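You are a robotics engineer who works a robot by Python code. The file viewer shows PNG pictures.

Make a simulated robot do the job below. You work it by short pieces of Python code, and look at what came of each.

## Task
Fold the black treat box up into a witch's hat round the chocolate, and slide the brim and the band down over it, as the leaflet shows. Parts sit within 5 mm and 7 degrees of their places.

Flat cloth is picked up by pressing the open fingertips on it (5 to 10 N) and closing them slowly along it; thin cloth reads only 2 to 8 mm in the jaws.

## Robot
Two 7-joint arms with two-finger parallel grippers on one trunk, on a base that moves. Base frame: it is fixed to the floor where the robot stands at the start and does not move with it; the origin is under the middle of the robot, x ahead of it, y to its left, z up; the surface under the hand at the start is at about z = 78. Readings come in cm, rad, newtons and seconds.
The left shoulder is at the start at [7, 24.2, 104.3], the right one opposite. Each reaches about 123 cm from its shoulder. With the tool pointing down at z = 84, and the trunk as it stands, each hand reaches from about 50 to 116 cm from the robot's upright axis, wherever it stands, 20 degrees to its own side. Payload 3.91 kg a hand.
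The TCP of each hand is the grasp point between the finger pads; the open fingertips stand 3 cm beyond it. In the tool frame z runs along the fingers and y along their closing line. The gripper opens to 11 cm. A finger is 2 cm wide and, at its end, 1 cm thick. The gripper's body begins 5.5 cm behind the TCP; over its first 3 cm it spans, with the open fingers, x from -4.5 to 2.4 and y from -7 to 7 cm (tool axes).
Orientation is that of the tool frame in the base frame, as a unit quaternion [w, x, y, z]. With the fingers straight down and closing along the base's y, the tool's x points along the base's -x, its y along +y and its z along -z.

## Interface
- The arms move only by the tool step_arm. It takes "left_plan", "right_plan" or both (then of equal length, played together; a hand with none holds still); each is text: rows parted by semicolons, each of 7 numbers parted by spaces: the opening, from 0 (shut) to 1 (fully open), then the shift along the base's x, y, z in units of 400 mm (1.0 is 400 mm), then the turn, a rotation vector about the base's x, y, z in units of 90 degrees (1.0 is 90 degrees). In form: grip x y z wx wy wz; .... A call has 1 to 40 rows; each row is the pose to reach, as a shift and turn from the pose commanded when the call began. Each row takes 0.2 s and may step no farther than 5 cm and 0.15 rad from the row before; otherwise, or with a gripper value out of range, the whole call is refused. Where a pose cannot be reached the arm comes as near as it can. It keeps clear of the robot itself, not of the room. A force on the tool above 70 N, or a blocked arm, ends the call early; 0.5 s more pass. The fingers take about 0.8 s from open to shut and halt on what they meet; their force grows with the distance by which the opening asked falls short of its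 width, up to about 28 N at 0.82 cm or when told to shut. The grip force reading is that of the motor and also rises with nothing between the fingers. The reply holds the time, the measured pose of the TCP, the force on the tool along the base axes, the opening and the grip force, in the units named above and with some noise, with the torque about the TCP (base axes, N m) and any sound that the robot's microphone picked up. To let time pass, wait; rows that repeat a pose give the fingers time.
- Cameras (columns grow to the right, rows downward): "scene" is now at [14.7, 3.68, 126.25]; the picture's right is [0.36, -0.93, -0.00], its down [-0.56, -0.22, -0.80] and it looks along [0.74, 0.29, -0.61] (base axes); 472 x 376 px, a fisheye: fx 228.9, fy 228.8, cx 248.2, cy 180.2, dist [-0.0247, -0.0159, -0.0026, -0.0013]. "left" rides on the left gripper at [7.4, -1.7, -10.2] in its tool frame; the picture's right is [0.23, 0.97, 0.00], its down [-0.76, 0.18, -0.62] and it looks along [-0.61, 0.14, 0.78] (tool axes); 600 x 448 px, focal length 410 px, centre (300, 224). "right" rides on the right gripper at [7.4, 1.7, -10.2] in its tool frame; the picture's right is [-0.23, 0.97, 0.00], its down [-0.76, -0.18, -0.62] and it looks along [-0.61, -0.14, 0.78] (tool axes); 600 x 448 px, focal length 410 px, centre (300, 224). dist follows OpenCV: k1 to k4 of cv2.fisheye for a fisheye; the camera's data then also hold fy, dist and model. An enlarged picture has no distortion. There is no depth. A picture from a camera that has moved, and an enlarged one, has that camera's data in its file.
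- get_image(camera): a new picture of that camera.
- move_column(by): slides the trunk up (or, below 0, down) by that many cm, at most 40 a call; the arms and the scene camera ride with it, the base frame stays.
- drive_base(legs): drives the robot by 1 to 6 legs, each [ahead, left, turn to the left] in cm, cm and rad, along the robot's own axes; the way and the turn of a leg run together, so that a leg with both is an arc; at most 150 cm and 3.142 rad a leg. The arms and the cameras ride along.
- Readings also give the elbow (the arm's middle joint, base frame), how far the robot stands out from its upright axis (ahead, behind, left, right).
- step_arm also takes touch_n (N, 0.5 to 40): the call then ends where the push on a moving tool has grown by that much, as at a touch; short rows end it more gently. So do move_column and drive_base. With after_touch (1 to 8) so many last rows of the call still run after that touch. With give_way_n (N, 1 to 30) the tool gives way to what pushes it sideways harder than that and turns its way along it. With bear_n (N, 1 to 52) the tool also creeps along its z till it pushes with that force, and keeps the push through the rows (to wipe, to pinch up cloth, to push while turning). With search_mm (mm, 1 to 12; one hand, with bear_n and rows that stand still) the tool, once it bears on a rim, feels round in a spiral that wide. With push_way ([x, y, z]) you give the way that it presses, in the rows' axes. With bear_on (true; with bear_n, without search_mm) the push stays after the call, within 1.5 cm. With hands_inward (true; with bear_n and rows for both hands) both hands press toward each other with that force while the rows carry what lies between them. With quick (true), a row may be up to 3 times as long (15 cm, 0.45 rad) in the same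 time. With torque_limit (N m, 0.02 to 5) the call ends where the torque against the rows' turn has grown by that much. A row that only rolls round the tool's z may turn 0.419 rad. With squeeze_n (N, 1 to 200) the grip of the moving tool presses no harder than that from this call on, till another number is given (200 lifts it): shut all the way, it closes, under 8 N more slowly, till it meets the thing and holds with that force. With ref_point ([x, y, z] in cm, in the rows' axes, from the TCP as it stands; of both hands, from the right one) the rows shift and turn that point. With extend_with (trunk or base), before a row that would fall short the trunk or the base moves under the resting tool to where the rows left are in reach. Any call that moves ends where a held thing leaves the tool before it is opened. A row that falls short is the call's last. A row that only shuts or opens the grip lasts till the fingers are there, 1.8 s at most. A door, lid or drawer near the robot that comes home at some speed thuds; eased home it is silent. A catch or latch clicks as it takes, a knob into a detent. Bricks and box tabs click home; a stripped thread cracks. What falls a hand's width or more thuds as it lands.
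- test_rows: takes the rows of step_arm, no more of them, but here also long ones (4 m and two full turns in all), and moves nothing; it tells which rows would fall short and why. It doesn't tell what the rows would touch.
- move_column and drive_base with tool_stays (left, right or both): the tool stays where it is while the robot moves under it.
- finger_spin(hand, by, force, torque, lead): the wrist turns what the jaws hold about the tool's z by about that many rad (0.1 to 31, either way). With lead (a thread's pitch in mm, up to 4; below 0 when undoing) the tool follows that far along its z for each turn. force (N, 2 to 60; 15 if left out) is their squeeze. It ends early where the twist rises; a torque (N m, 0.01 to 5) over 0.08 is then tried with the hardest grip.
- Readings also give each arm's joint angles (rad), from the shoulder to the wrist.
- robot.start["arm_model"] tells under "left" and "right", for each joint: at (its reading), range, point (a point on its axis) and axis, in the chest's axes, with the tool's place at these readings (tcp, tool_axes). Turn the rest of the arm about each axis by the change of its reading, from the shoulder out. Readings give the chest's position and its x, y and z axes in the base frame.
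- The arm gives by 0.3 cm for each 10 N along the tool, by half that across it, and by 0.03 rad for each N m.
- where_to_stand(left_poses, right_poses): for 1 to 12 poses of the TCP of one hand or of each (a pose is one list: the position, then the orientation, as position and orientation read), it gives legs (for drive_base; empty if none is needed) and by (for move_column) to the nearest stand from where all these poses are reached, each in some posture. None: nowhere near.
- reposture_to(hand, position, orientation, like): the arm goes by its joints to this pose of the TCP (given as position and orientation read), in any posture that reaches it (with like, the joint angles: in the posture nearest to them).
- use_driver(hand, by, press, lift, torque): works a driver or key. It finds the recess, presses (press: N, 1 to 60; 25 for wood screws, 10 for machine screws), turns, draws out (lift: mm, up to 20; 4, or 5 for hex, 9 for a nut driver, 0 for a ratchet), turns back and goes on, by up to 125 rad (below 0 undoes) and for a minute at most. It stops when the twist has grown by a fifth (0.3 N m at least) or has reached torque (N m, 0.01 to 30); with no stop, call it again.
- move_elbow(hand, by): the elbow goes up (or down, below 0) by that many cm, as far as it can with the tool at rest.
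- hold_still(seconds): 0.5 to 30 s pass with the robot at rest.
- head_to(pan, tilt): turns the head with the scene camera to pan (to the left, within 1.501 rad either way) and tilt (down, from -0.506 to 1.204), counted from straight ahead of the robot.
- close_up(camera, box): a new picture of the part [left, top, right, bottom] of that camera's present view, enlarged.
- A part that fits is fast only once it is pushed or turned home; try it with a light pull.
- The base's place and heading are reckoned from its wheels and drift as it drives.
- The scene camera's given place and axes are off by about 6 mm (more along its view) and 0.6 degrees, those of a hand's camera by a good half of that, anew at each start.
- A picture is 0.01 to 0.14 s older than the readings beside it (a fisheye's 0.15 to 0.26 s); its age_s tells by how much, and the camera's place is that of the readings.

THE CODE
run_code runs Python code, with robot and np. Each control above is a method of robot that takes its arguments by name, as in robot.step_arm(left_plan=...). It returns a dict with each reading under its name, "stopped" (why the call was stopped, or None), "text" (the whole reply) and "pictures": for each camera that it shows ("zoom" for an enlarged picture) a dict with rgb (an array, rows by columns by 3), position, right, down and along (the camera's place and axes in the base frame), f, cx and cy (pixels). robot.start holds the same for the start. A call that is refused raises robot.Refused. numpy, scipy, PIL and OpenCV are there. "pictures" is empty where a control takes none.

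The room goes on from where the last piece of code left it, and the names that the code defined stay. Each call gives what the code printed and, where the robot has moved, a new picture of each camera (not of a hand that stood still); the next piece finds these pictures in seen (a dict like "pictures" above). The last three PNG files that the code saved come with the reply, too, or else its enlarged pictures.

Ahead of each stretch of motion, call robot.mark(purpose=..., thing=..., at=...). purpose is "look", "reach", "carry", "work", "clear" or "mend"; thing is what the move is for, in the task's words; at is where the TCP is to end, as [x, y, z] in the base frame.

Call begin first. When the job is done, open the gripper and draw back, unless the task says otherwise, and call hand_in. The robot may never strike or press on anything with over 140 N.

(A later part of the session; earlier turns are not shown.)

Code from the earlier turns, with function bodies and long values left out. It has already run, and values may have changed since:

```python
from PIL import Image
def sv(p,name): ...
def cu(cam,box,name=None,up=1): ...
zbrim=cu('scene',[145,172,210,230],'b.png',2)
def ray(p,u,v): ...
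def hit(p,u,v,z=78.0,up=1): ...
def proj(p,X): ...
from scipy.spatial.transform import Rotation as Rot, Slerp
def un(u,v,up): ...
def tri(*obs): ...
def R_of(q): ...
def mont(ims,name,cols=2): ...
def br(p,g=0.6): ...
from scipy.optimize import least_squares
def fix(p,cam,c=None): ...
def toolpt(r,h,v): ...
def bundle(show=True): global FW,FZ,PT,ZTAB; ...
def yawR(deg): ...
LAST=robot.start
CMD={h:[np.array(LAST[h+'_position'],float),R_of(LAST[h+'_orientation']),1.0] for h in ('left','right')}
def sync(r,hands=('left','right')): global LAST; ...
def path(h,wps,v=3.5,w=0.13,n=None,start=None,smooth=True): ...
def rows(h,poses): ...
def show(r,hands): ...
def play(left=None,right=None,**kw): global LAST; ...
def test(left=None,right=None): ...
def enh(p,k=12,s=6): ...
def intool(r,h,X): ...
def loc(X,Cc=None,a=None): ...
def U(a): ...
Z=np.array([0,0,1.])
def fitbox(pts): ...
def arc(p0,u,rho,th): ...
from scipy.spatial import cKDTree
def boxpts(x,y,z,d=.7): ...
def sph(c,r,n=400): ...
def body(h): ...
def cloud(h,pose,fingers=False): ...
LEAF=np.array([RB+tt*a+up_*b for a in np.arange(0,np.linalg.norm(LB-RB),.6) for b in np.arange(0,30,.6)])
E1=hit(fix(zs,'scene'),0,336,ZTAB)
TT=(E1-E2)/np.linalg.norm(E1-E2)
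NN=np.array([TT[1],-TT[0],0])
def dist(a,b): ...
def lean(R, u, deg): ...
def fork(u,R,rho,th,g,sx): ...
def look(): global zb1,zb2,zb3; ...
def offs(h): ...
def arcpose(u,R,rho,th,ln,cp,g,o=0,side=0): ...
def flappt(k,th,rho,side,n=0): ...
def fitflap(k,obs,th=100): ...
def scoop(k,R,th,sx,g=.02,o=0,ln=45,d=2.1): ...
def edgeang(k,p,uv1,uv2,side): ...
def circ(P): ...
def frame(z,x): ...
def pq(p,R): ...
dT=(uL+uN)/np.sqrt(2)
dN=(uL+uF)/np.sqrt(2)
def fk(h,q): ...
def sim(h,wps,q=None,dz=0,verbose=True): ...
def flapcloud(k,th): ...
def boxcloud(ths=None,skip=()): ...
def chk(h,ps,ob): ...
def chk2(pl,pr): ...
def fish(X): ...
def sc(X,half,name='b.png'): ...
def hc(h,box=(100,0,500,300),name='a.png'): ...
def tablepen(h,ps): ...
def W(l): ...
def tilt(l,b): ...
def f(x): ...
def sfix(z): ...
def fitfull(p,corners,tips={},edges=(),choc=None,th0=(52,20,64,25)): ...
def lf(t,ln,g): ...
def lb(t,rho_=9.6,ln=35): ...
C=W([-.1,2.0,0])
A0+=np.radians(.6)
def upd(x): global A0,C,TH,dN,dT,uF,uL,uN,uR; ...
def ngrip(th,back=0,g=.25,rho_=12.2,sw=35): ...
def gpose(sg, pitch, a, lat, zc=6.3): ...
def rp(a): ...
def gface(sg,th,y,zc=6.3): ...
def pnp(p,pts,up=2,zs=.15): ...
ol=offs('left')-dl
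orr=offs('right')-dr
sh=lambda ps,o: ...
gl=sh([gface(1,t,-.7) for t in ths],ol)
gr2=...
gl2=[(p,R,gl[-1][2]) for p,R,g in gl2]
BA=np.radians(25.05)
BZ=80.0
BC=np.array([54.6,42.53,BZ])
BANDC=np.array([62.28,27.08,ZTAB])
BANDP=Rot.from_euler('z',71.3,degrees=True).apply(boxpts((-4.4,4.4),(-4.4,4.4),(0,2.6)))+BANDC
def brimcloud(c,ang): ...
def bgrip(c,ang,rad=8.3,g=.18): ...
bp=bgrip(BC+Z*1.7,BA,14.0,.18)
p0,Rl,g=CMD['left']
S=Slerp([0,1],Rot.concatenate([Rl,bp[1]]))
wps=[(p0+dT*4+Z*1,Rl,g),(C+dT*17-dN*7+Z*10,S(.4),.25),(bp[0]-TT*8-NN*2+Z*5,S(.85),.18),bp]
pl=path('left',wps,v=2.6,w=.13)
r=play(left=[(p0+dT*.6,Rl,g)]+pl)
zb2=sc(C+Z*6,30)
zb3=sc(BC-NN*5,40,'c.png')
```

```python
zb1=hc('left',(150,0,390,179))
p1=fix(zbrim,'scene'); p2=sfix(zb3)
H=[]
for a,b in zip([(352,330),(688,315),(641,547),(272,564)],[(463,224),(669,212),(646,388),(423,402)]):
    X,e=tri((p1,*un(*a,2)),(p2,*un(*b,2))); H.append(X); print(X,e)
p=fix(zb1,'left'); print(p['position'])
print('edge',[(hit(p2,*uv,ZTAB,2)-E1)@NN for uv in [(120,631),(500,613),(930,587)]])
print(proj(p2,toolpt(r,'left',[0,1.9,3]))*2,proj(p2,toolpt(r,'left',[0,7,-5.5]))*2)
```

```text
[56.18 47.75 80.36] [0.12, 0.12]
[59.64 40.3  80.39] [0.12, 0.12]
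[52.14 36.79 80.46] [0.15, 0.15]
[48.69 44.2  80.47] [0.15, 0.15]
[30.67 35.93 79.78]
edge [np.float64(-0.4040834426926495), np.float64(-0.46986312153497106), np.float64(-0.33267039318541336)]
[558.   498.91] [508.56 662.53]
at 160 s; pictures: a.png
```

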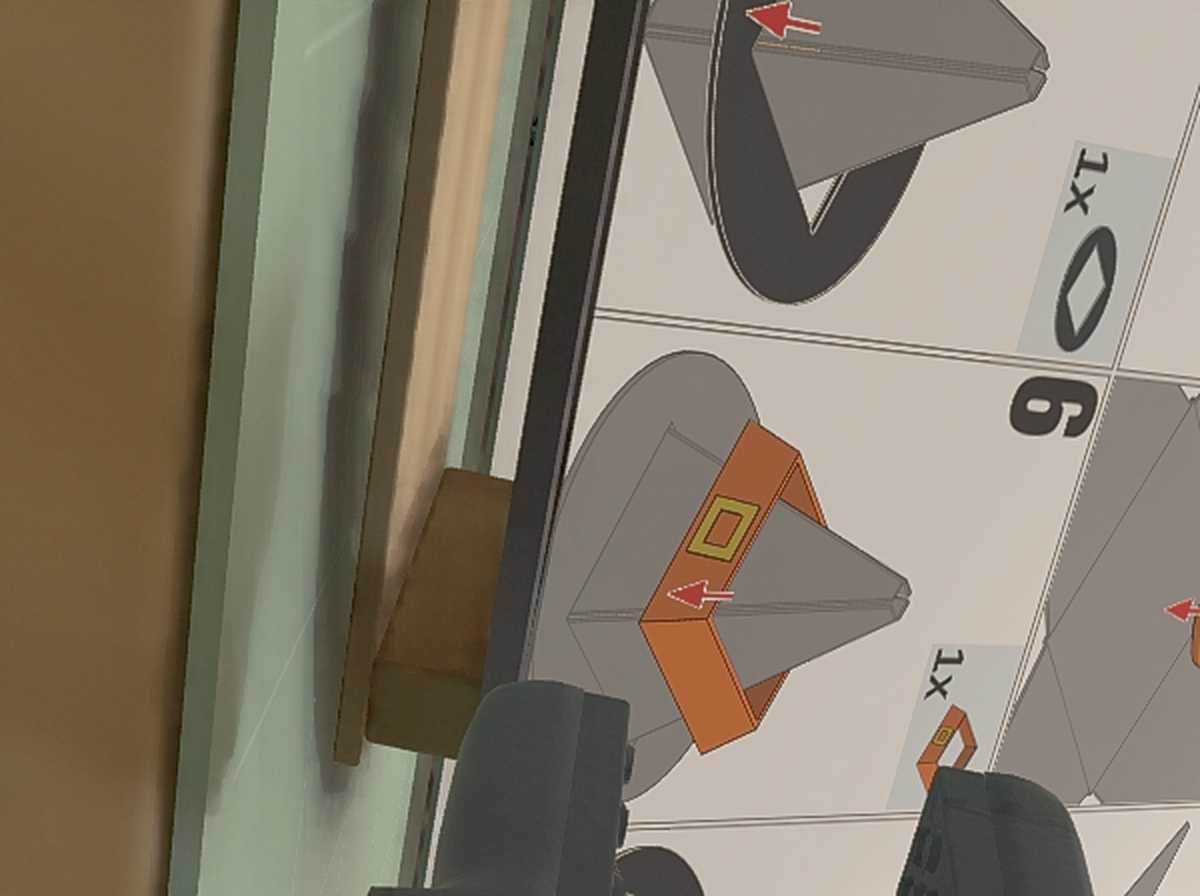

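```python
def cyl(p,uv,c,R):
    o,d=ray(p,*un(*uv,2)); a=d[:2]@d[:2]; b=(o-c)[:2]@d[:2]; cc=(o-c)[:2]@(o-c)[:2]-R*R; return o+d*(-b-np.sqrt(max(0,b*b-a*cc)))/a
def pln(p,uv,n0):
    o,d=ray(p,*un(*uv,2)); return o+d*(n0-(o-E1)@NN)/(d@NN)
for z in (79.7,):
    Hs=np.array([hit(p2,*uv,z,2) for uv in [(463,224),(669,212),(646,388),(423,402)]]); d=np.roll(Hs,-1,0)-Hs; print(Hs.mean(0),np.linalg.norm(d,axis=1),np.degrees(np.arctan2(d[:,1],d[:,0]))%90,(Hs.mean(0)-E1)@NN)
    H1=np.array([hit(p1,*uv,z,2) for uv in [(352,330),(688,315),(641,547),(272,564)]]); print(H1.mean(0),(H1.mean(0)-E1)@NN)
c=Hs.mean(0)
print('under',[cyl(p,uv,c,8) for uv in [(596,0),(545,300),(505,540)]]); print('top',[cyl(p,uv,c,8) for uv in [(643,0),(590,300),(548,540)]])
print('mat edge',[pln(p,uv,-.3) for uv in [(278,0),(240,450),(200,890)]])
print('board bottom',[(hit(p,*uv,ZTAB,2)-E1)@NN for uv in [(430,0),(334,763)]],[pln(p,uv,7.5) for uv in [(430,0),(334,763),(458,0),(359,766)]])
print('post',[((pln(p,uv,7.7)-c)@TT) for uv in [(373,660),(366,740)]])
for s in (1,-1): print('finger',proj(p,toolpt(r,'left',[1,s*1.0,2.9]))*2)
```

```text
[54.49 42.76 79.7 ] [8.28 8.32 8.26 8.32] [25.15 24.85 25.12 24.94] 11.376675138898898
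[54.87 42.77 79.7 ] 11.726936940812564
under [array([46.62, 41.3 , 79.42]), array([47.26, 39.34, 79.42]), array([48.34, 37.64, 79.41])]
top [array([46.61, 41.38, 79.75]), array([47.22, 39.41, 79.75]), array([48.29, 37.71, 79.76])]
mat edge [array([43.07, 39.7 , 77.8 ]), array([44.09, 37.42, 77.82]), array([45.35, 34.59, 77.82])]
board bottom [np.float64(6.073984295063004), np.float64(6.183519641570202)] [array([50.47, 42.26, 77.91]), array([53.5 , 35.46, 77.92]), array([50.44, 42.31, 78.15]), array([53.49, 35.48, 78.18])]
post [np.float64(-5.098108882592398), np.float64(-6.0167833377184206)]
finger [955.23 739.08]
finger [672.21 679.68]
at 160 s; pictures: none, as the robot has not moved
```

```python
zq=hc('left',(150,110,430,319),'a.png')
p=fix(seen['left'],'left'); Ri=R_of(r['left_orientation']).inv()
for uv in [(276,140),(262,137),(243,146),(237,178),(224,178),(213,220),(203,250),(195,282),(266,235),(261,300)]:
    o,d=ray(p,*uv); o=intool(r,'left',o); d=Ri.apply(d); print(uv,o+d*(1.0-o[0])/d[0],o+d*(.7-o[0])/d[0])
```

```text
(276, 140) [ 1.   -1.27  2.48] [ 0.7  -1.24  3.07]
(262, 137) [ 1.   -1.74  2.49] [ 0.7  -1.73  3.08]
(243, 146) [ 1.   -2.28  1.63] [ 0.7  -2.29  2.18]
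(237, 178) [ 1.   -2.24 -0.22] [ 0.7  -2.26  0.24]
(224, 178) [ 1.   -2.58 -0.34] [ 0.7  -2.62  0.11]
(213, 220) [ 1.   -2.58 -2.2 ] [ 0.7  -2.61 -1.84]
(203, 250) [ 1.   -2.61 -3.27] [ 0.7  -2.65 -2.96]
(195, 282) [ 1.   -2.6  -4.21] [ 0.7  -2.63 -3.94]
(266, 235) [ 1.   -1.29 -2.41] [ 0.7  -1.26 -2.06]
(261, 300) [ 1.   -1.26 -4.42] [ 0.7  -1.23 -4.16]
at 160 s; pictures: a.png
```

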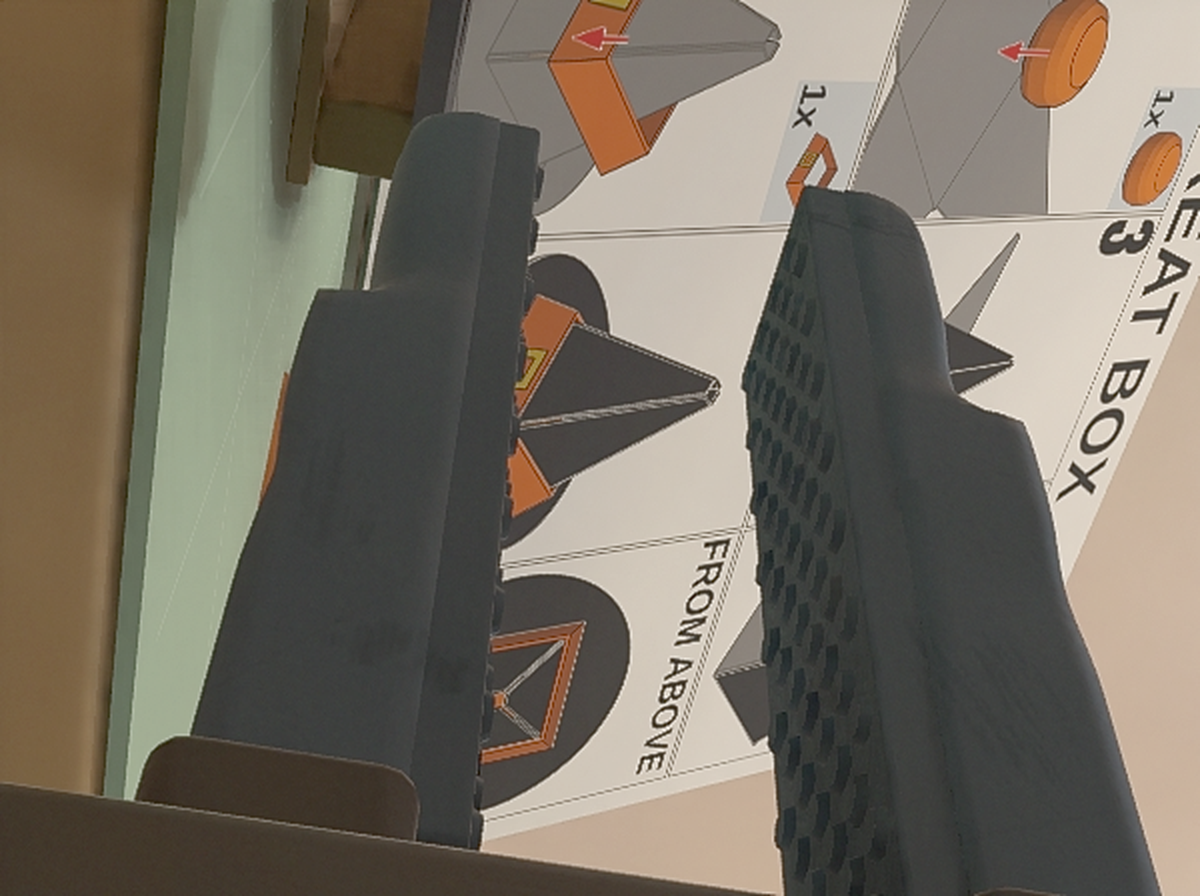

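```python
BC=np.array([54.45,42.55,79.83])
def bgrip(c,ang,rad=8.8,g=.18,pitch=0):
    d=U(ang+np.radians(4)); s=np.cross(Z,d); pt=np.radians(pitch); return (c-d*rad-s*1.5,frame(d*np.cos(pt)-Z*np.sin(pt),s),g)
o_l=offs('left'); zt=80.62
b1=bgrip(np.r_[BC[:2],zt],BA,11.6,pitch=4); b2=bgrip(np.r_[BC[:2],zt],BA,pitch=4)
ps=path('left',[(b1[0]-o_l,b1[1],.18)],v=.9)
r=play(left=ps+[ps[-1]],touch_n=4)
zb1=hc('left',(150,60,390,239))
```

```text
t 161.4 stopped: None ["left joints allow a turn about the tool's z of: [3.491, -2.793]"]
  left [45.18 35.67 80.7 ] F [-0.7  0.1  0.5] T [ 0.04  0.01 -0.02] w 2.01 gf 0.1 q [ 0.25  1.11 -1.35  2.31 -0.96 -1.79  0.33] oerr [-0.19 -0.08 -0.01]
at 161 s; pictures: scene, left, a.png
```

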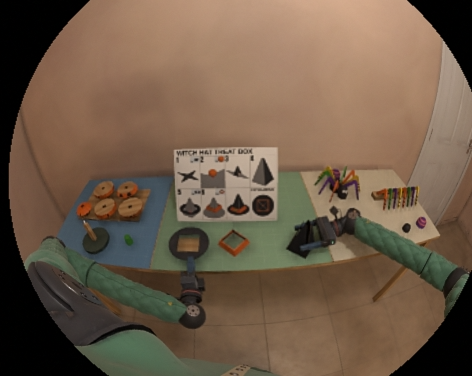

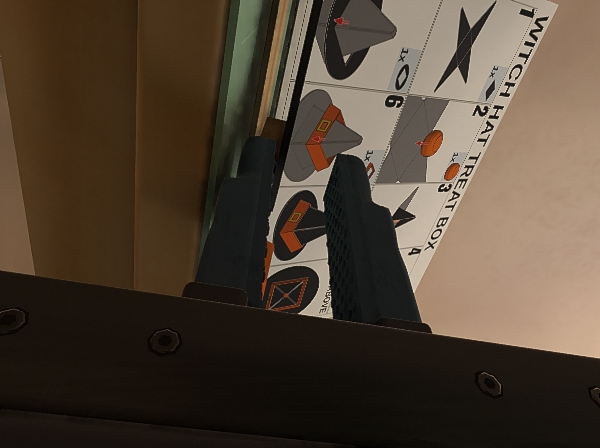

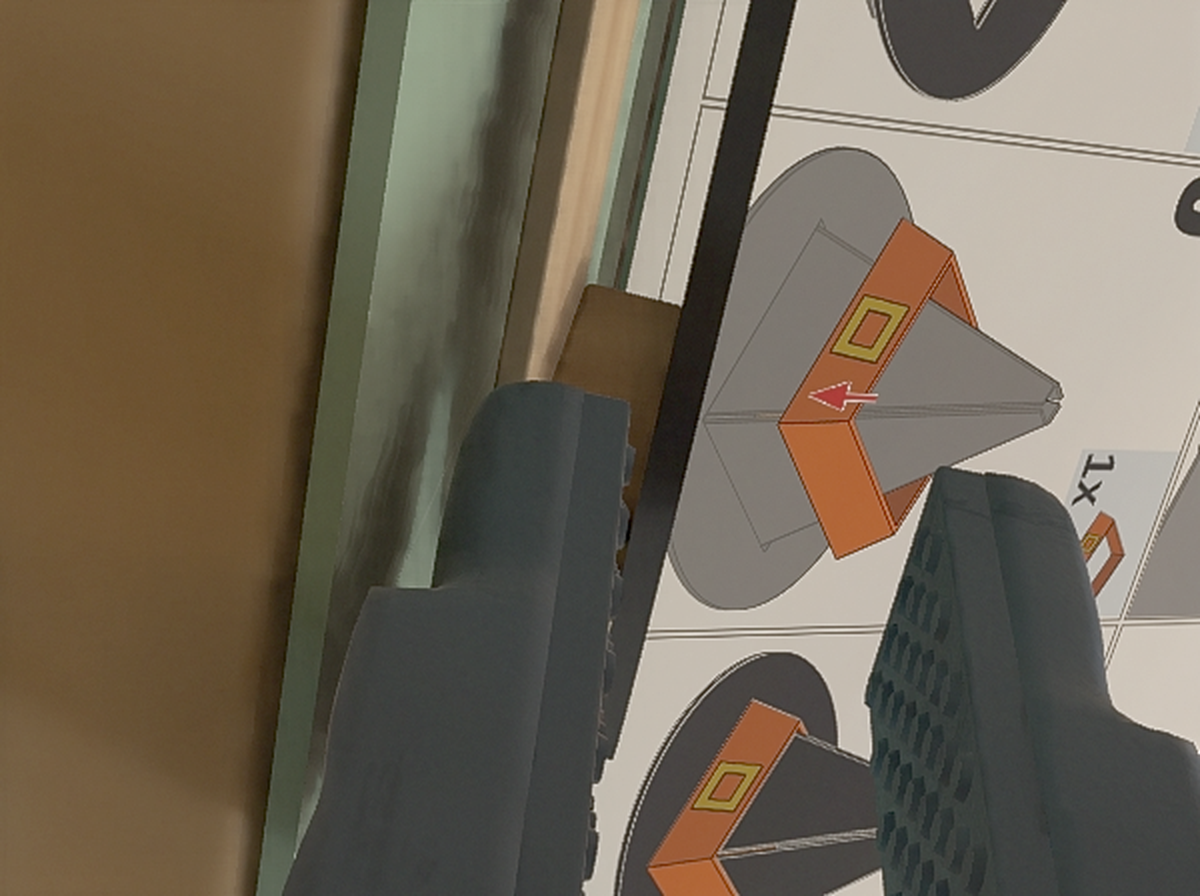

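```python
p2_=b2[0]-o_l-Z*.05
r=play(left=path('left',[(p2_,b2[1],.18)],v=.6),touch_n=3)
if not r['stopped']:
    r=play(left=[(p2_,b2[1],g) for g in (.14,.1,.06,0,0)])
zb1=hc('left',(150,60,390,239)); zb3=sc(BC-NN*3,34,'c.png')
```

```text
t 163.0 stopped: None ["left joints allow a turn about the tool's z of: [3.491, -2.793]"]
  left [47.7  37.02 80.6 ] F [ 0.1 -0.1  0.2] T [-0.01 -0.01  0.01] w 2.01 gf 0.1 q [ 0.27  1.12 -1.32  2.28 -0.92 -1.75  0.34] oerr [-0.07 -0.05  0.1 ]
t 164.5 stopped: None ["left joints allow a turn about the tool's z of: [3.491, -2.793]"]
  left [47.68 37.   80.61] F [ 0.3 -0.9  0.9] T [ 0.1  -0.06  0.04] w 0.19 gf 27.7 q [ 0.27  1.12 -1.32  2.28 -0.93 -1.75  0.34] oerr [-0.09 -0.23  0.06]
at 164 s; pictures: scene, left, a.png, c.png
```

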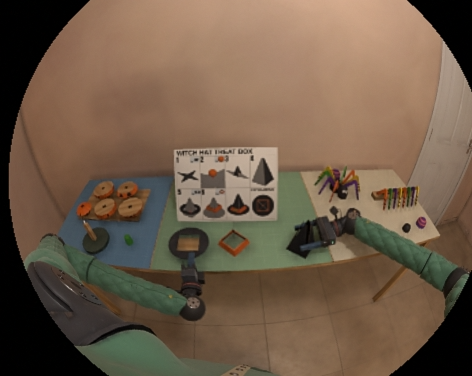

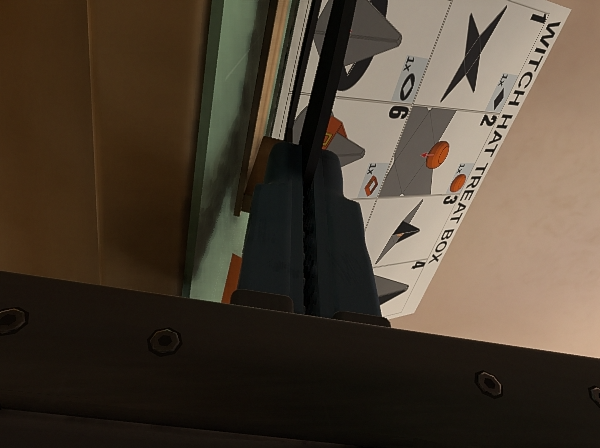

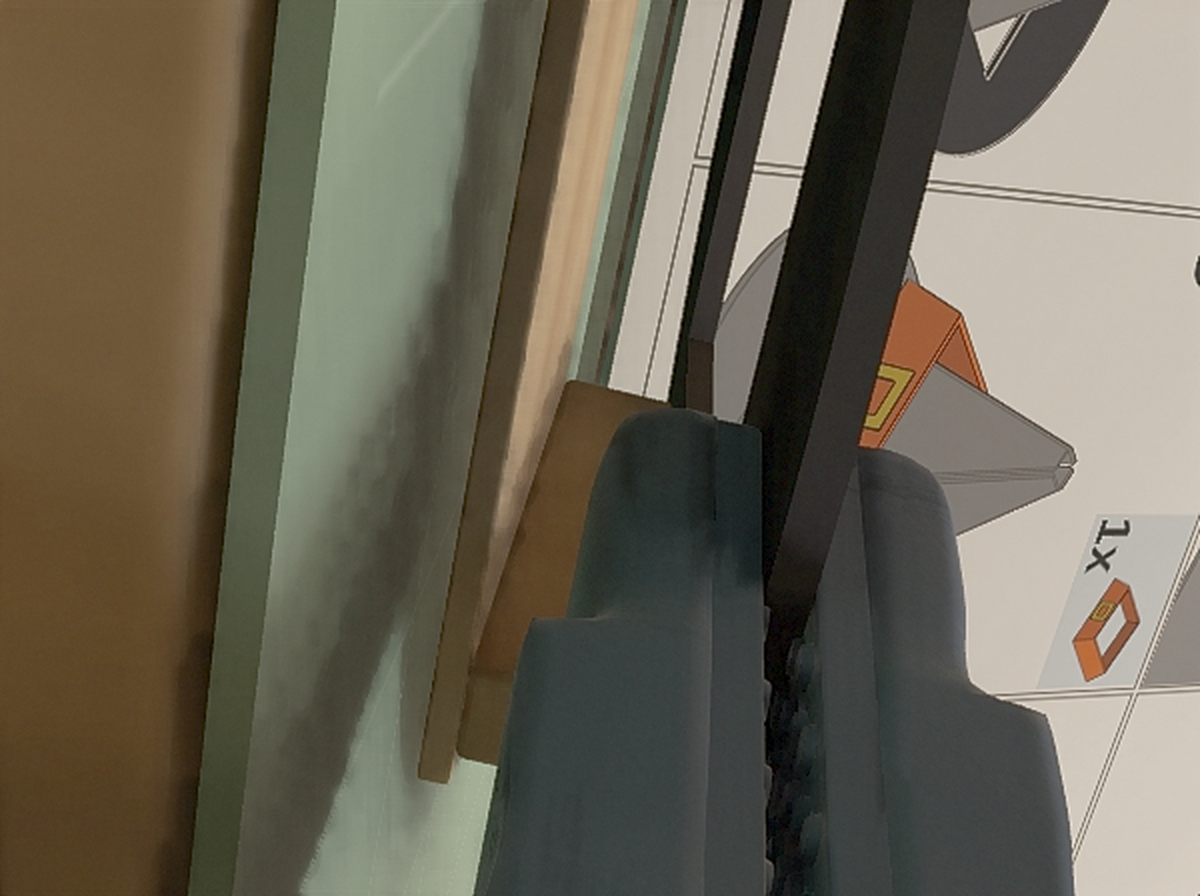

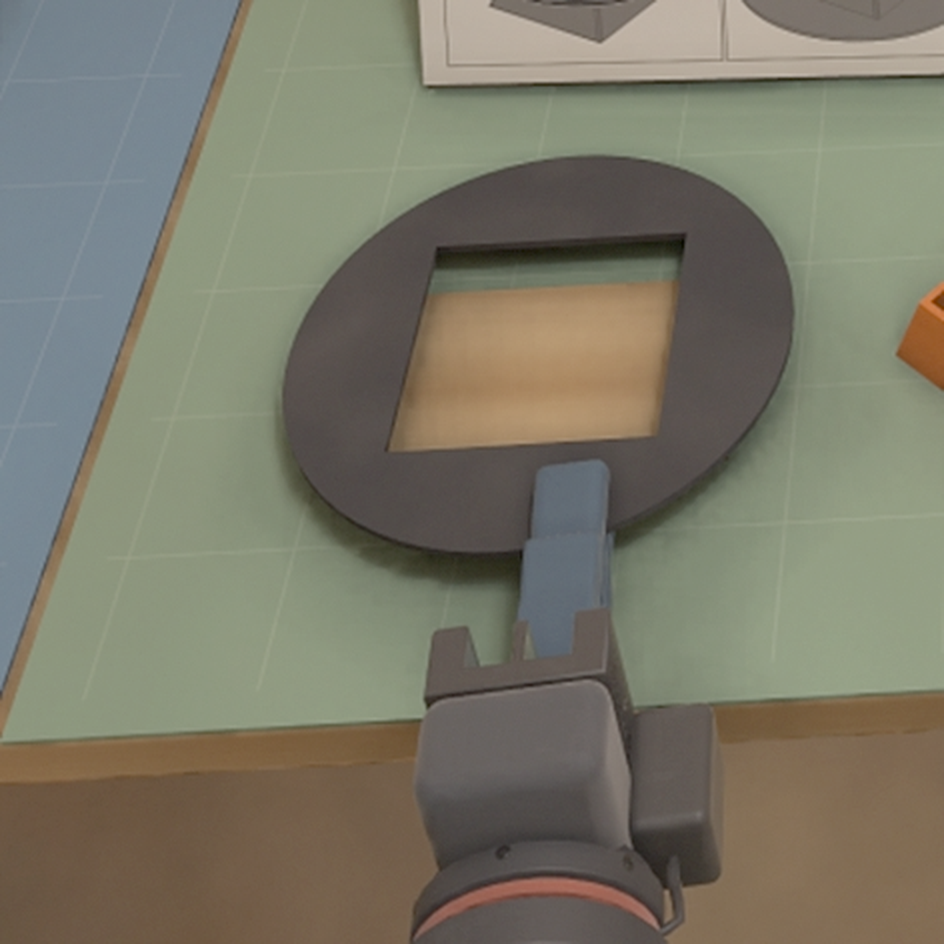

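```python
x=fitfull(sfix(zb2),{'cNR':(509,773),'cNL':(213,606)},{0:(535,197),1:(462,204),2:(491,261),3:(577,257)},th0=(101,)*4)
zb4=sc(C+Z*6,45,'b.png')
r=robot.get_image(camera='scene'); Image.fromarray(r['pictures']['scene']['rgb']).resize((1416,1128),Image.LANCZOS).save('c.png')
za=hc('right',(0,0,600,448),'a.png')
```

```text
pos [ 0.28 -0.17  0.05] rot [-0.04  0.71  3.84] flaps [101.98 101.79 102.02 100.59] choc [0. 0.] res 0.3551408912228161
at 164 s; pictures: b.png, c.png, a.png
```

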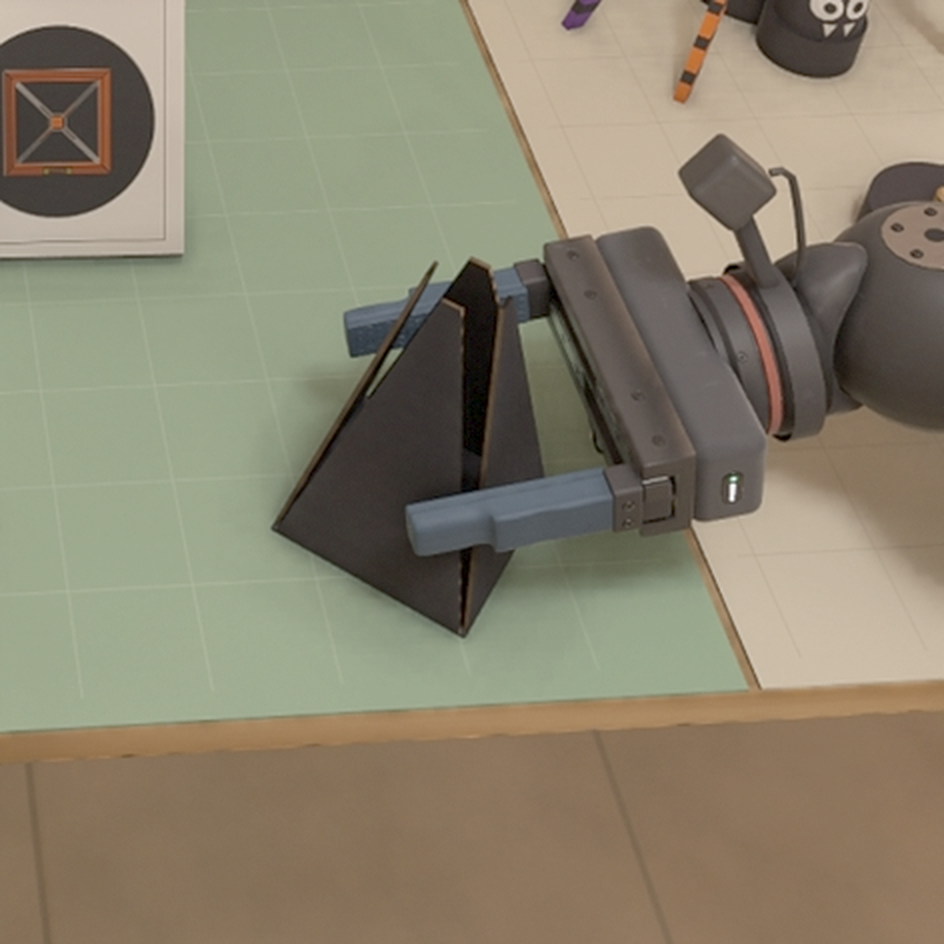

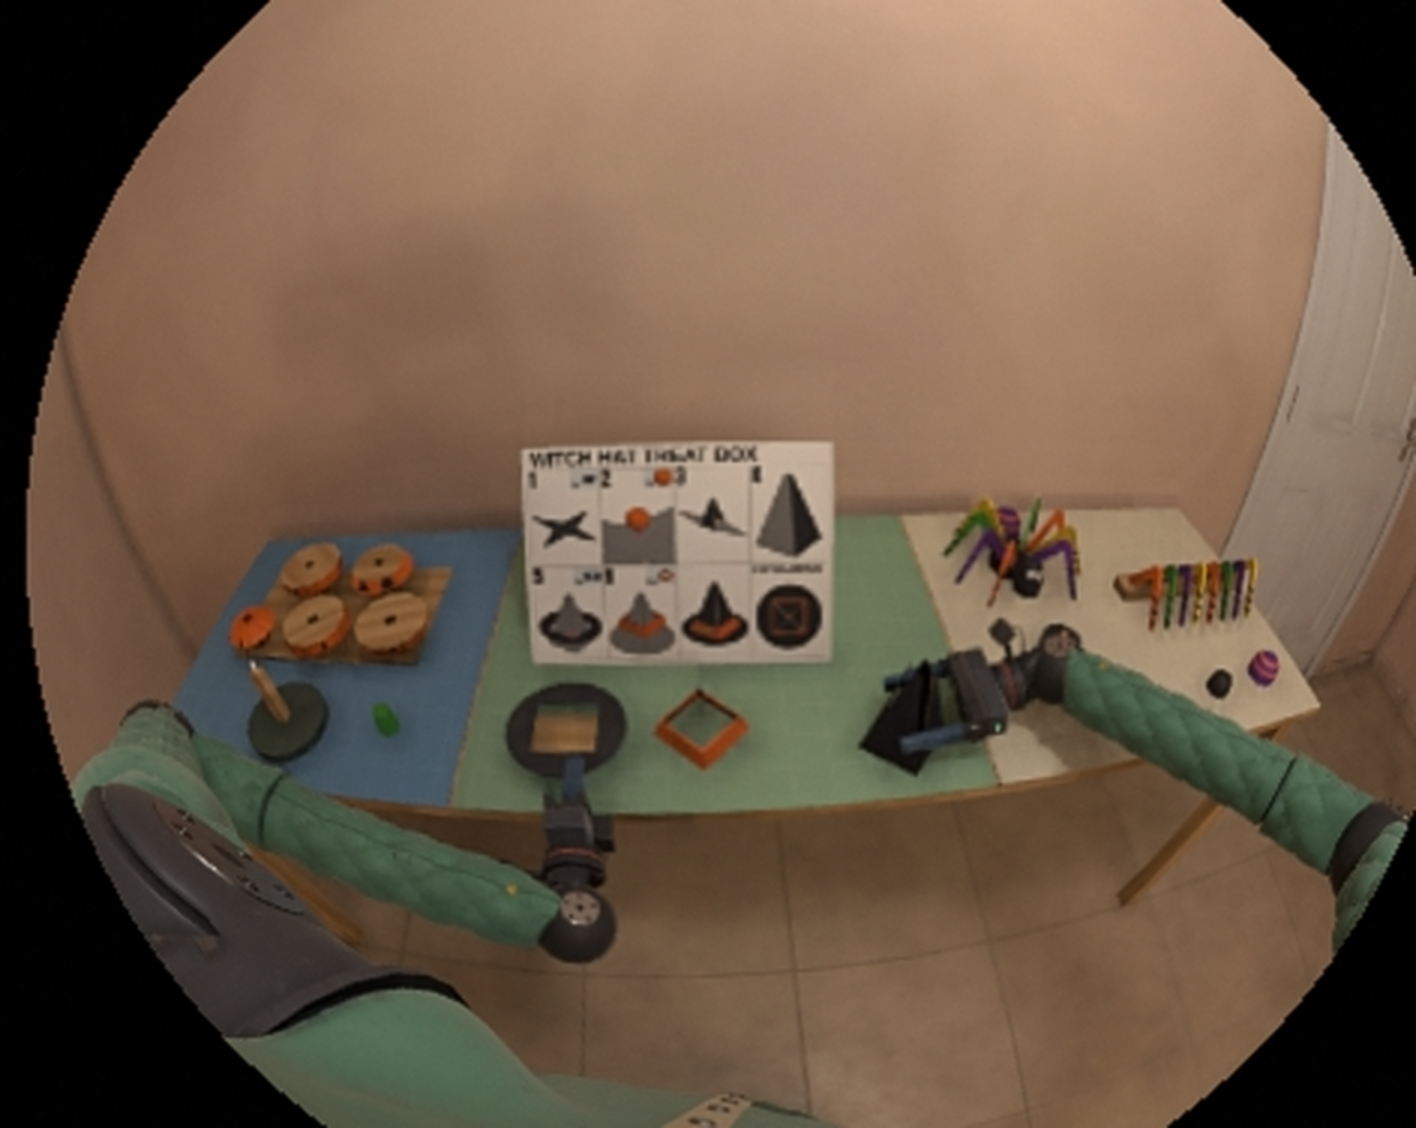

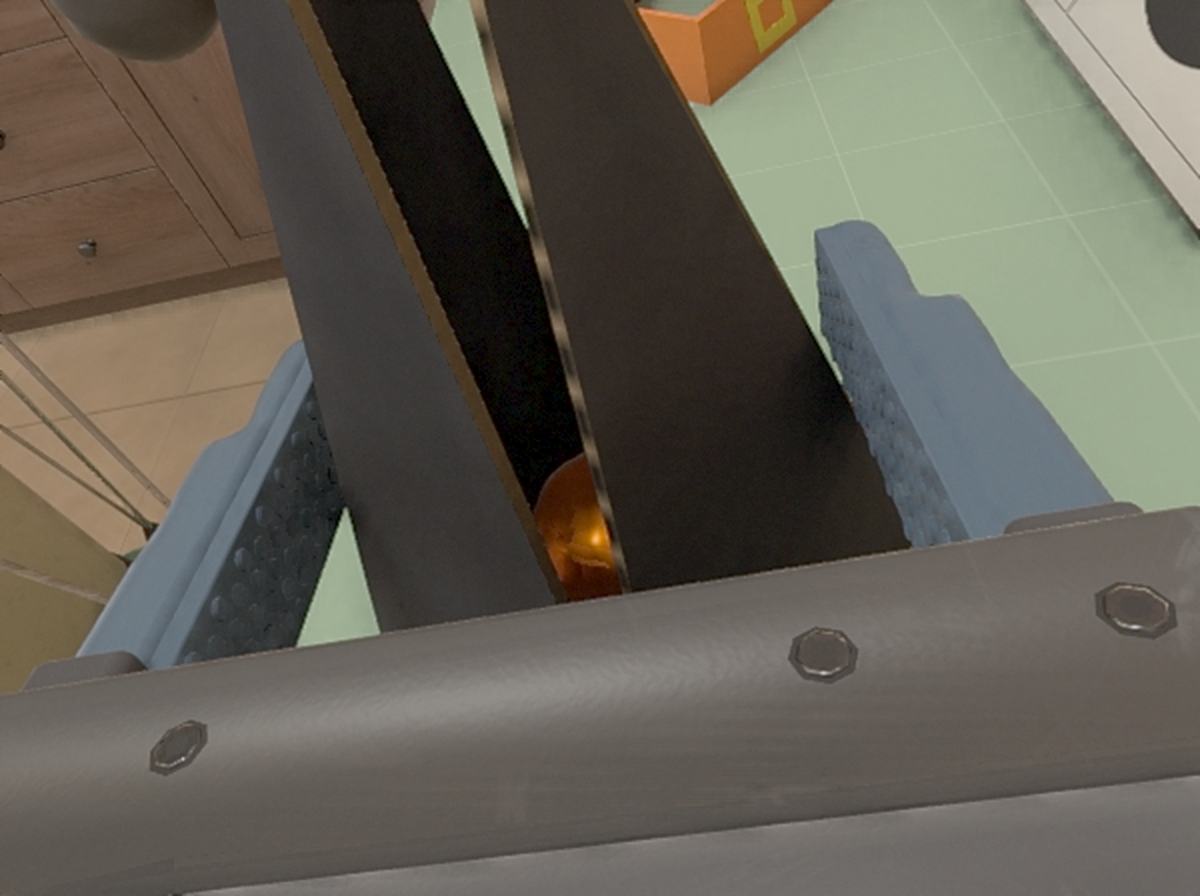

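```python
upd(x)
p0,R0,_=CMD['left']
def bp(c,ang,pitch=0): 
    p,R,_=bgrip(np.array(c,float),ang,pitch=pitch); return (p,R,0)
c0=p0+R0.apply([1.5,0,8.8]); print('c0',c0)
cE=C+dT*2+Z*15.6
wps=[(p0+Z*2.5,R0,0),bp([*(c0*.85+cE*.15)[:2],C[2]+10],BA*.8+A0*.2,2),bp([*(c0*.4+cE*.6)[:2],C[2]+15.8],BA*.3+A0*.7,0),bp(cE,A0)]
pl=path('left',wps[:1],v=1.3)
pl+=path('left',wps[1:],v=3.2,w=.09,start=pl[-1])
pl+=[pl[-1]]
pl[-2]=(pl[-2][0]*.7+pl[-3][0]*.3,pl[-2][1],0)
def brimof(q):
    P=brimcloud(np.zeros(3),0); 
    return q[0]+q[1].apply(np.c_[P[:,1]+1.5,P[:,2],P[:,0]+8.8])
RC=cloud('right',(np.array(LAST['right_position']),R_of(LAST['right_orientation']),CMD['right'][2]),True)
print('table',tablepen('left',pl))
print('hands',chk2(pl,[tuple(CMD['right'])]))
for nm,ob in (('box',boxcloud()),('right',RC),('leaf',LEAF),('band',BANDP)):
    T=cKDTree(ob); print(nm,np.array([T.query(brimof(q))[0].min() for q in pl]).round(1))
test(left=pl)
q=sim('left',[('w%d'%i,w[0],w[1]) for i,w in enumerate(wps)]+[('mid',*bp(C+Z*10.5,A0)[:2]),('low',*bp(C+Z*2,A0)[:2])])
print(tablepen('left',[bp(C+Z*h,A0) for h in (8,6,4,3,2.5,2,1.5)]))
```

```text
[69.21  2.56 78.21] -15.147799082041612
c0 [54.71 42.61 79.92]
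table [2.  2.6 3.2 4.3 5.4 6.3 7.2 8.2 9.  9.4 9.4 9.4 9.3 9.2 9.3]
hands [33.6 33.6 31.9 30.2 28.1 25.9 23.7 21.5 18.9 16.3 13.6 11.2  9.2  8.3  8.1]
box [29.  29.2 27.  24.9 22.4 19.4 16.4 13.4 10.3  7.1  3.9  2.1  2.   2.   2.3]
right [32.2 32.1 29.4 26.6 23.7 20.6 17.6 14.9 12.8 11.   9.7  8.8  5.3  2.9  2. ]
leaf [ 5.5  6.   7.4  8.6  9.5 10.2 11.  11.8 12.4 12.9 13.  13.2 13.4 14.  14.2]
band [ 3.1  3.5  4.2  6.3  7.9  9.2 10.4 11.6 12.7 13.2 13.3 13.5 14.5 15.7 16.2]
every row is in reach
w0         [ 0.29  1.14 -1.31  2.32 -0.89 -1.74  0.32] elbow [ 15.26  71.83 102.1 ] err 0.000 min6 1.74
w1         [ 0.35  1.13 -1.32  2.4  -0.93 -1.67  0.21] elbow [ 16.81  71.53 102.1 ] err 0.000 min6 1.67
w2         [ 0.5   0.96 -1.34  2.43 -0.89 -1.41  0.01] elbow [24.16 66.43 97.24] err 0.000 min6 1.41
w3         [ 0.62  0.73 -1.38  2.3  -0.8  -1.26 -0.09] elbow [32.41 57.54 92.17] err 0.000 min6 1.26
mid        [ 0.59  0.69 -1.4   2.19 -0.87 -1.23 -0.03] elbow [32.1  55.58 90.14] err 0.000 min6 1.23
low        [ 0.53  0.66 -1.44  2.05 -1.   -1.19  0.1 ] elbow [30.18 54.55 88.04] err 0.000 min6 1.19
[3.  2.7 2.1 1.5 1.  0.5 0. ]
at 164 s; pictures: scene
```

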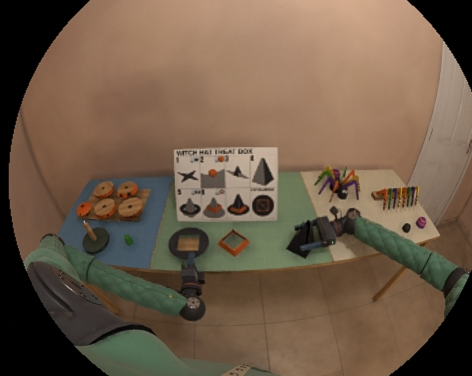

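```python
robot.mark(purpose='carry',thing='brim',at=list(map(float,bp(C+Z*10.5,A0)[0])))
r=play(left=pl[:10])
cb=toolpt(r,'left',[1.5,0,8.8]); print(cb)
zb5=sc((cb+C+Z*8)/2,55,'b.png'); za=hc('left',(0,0,600,448),'a.png')
```

```text
t 166.9 stopped: None ["left joints allow a turn about the tool's z of: [3.665, -4.363]"]
  left [54.61 16.28 93.85] F [ 0.3 -0.3  0. ] T [ 0.   -0.01 -0.01] w 0.19 gf 27.8 q [ 0.53  0.93 -1.37  2.43 -0.9  -1.42 -0.02] oerr [ 0.23 -0.12  0.28]
[63.42 17.73 93.87]
at 167 s; pictures: scene, left, b.png, a.png
```

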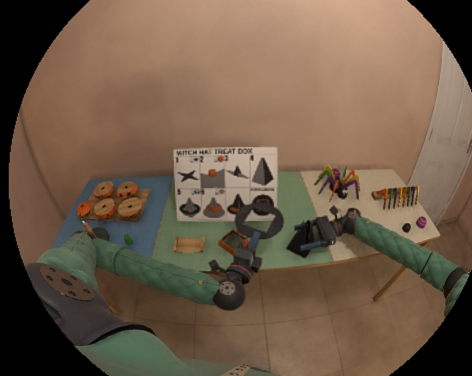

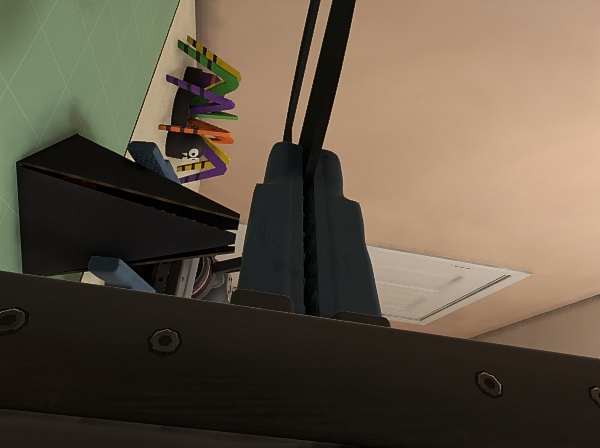

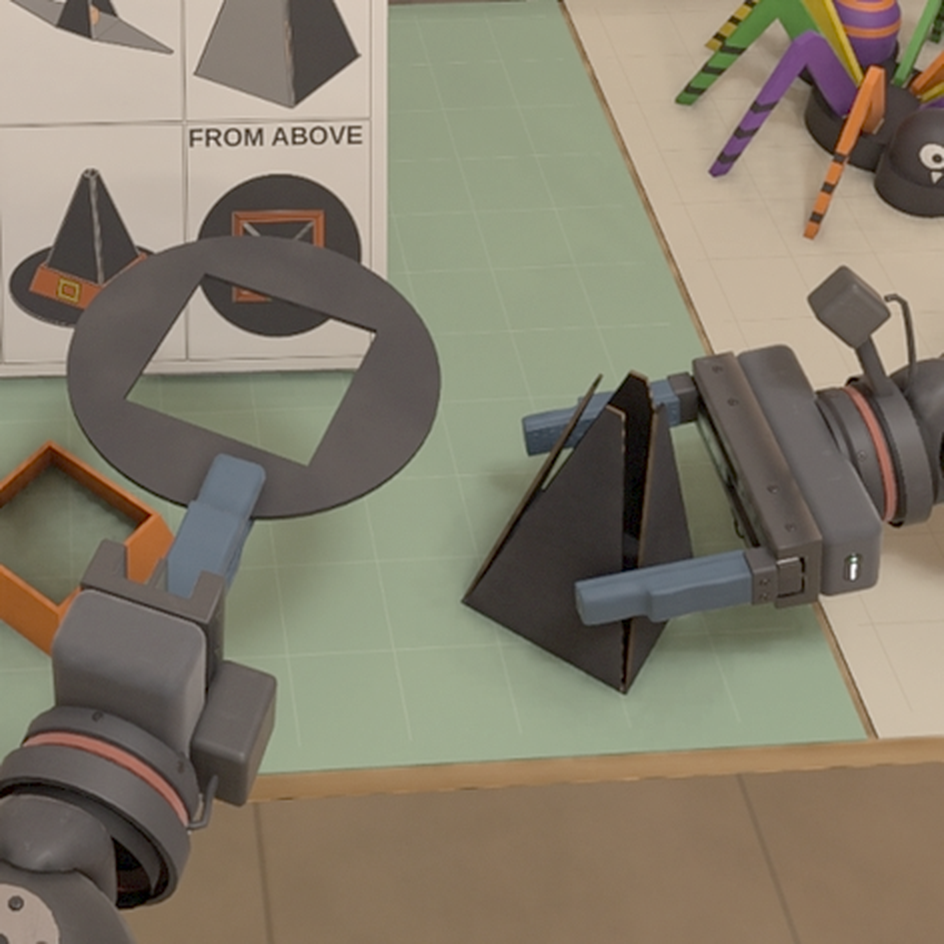

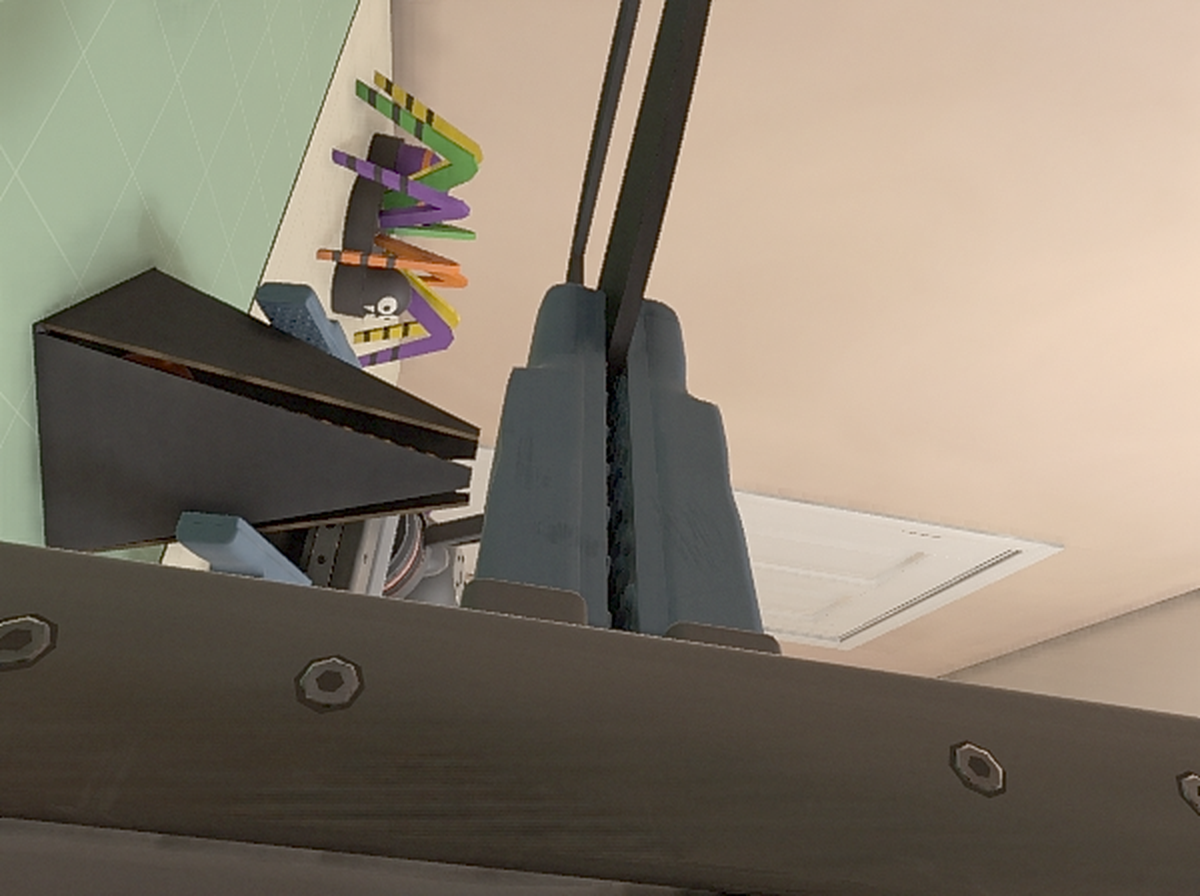

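```python
def fitbrim(z,pts,r,hh=None):
    p=sfix(z); S={'FL':(1,1),'FR':(1,-1),'NR':(-1,-1),'NL':(-1,1)}
    g=toolpt(r,'left',[0,.15,2])
    c=toolpt(r,'left',[1.5,.15,8.8]); d=R_of(r['left_orientation']).apply([0,0,1]); a=np.degrees(np.arctan2(d[1],d[0]))
    def RR(x): return Rot.from_euler('xyz',x[3:6],degrees=True)
    def f(x):
        o=[]
        for k,uv in pts.items(): o+=list(proj(p,x[:3]+RR(x).apply([S[k][0]*x[6],S[k][1]*x[6],0]))-un(*uv,2))
        o.append(10*(g-x[:3])@RR(x).apply(Z)); o.append((x[6]-(hh or 4.125))*(100 if hh else 1))
        return o
    s=least_squares(f,[*c,0,0,a-4,4.125]); x=s.x
    print('centre',x[:3],'roll,pitch,yaw',x[3:6],'half',x[6],'res',abs(s.fun).max(),'| in tool',intool(r,'left',x[:3]),'yaw-tool',x[5]-a,'| box frame',loc(x[:3]),x[5]-np.degrees(A0)); return x
xb=fitbrim(zb5,{'FL':(203,273),'FR':(376,331),'NR':(308,466),'NL':(126,400)},r)
p=fix(za,'left')
for k,uv in (('FL',(154,268)),('NL',(33,325)),('NR',(46,545))): print(k,loc(hit(p,*uv,C[2],2)))
```

```text
centre [63.2  17.76 94.1 ] roll,pitch,yaw [ 1.06 -0.55 -3.7 ] half 4.087835533088102 res 0.3813217316826467 | in tool [1.53 0.23 8.58] yaw-tool -3.356142807272385 | box frame [-9.77 13.09 15.9 ] 11.447654484074352
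FL [3.76 4.23 0.  ]
NL [-4.5   4.25  0.  ]
NR [-4.47 -3.45  0.  ]
at 167 s; pictures: none, as the robot has not moved
```

```python
def bp(c,ang,pitch=0): 
    p,R,_=bgrip(np.array(c,float),ang-np.radians(.6),rad=8.6,pitch=pitch); return (p,R,0)
pl=path('left',[bp(C+dT*1.8+Z*15.5,A0)],v=2.6,w=.07)
pl+=path('left',[bp(C+dT*1.2+Z*14,A0),bp(C+dT*.5+Z*12,A0),bp(C+Z*10.8,A0)],v=1.0,start=pl[-1])
cl={}
for nm,ob in (('box',boxcloud()),('right',RC)):
    T=cKDTree(ob); cl[nm]=np.array([T.query(brimof(q))[0].min() for q in pl]).round(1); print(nm,cl[nm])
print(chk2(pl,[tuple(CMD['right'])]))
if min(cl['box'].min(),cl['right'].min())>=.8:
    r=play(left=pl)
    print(r['right_ft_force'])
    zb6=sc(C+Z*8,45,'b.png'); za=hc('left',(0,0,600,448),'a.png')
```

```text
box [4.4 2.2 1.9 1.9 2.3 1.9 1.9 1.9 2.  2.1 2.1]
right [9.7 9.  7.2 4.4 1.7 1.6 1.7 2.  2.4 1.5 0.7]
[14.  11.9 10.1  8.7  7.9  7.1  6.3  5.5  4.7  3.8  3. ]
at 167 s; pictures: none, as the robot has not moved
```

```python
pl=path('left',[bp(C+dT*1.8+Z*15.5,A0)],v=2.6,w=.07)
pl+=path('left',[bp(C+dT*1.2+Z*14,A0),bp(C+dT*.5+Z*12.2,A0),bp(C+Z*11.1,A0)],v=1.0,start=pl[-1])
r=play(left=pl)
print(r['right_ft_force'])
zb6=sc(C+Z*8,45,'b.png'); za=hc('left',(0,0,600,448),'a.png'); zr=hc('right',(0,0,600,448),'c.png')
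```

```text
t 169.7 stopped: None ["left joints allow a turn about the tool's z of: [3.84, -4.363]"]
  left [60.33  2.76 89.39] F [ 0.5  0.6 -1.5] T [ 0.01  0.   -0.03] w 0.19 gf 28.1 q [ 0.6   0.69 -1.41  2.22 -0.87 -1.24 -0.04] oerr [-0.13 -0.1   0.16]
[0.7, 0.0, 0.4]
at 170 s; pictures: scene, left, b.png, a.png, c.png
```

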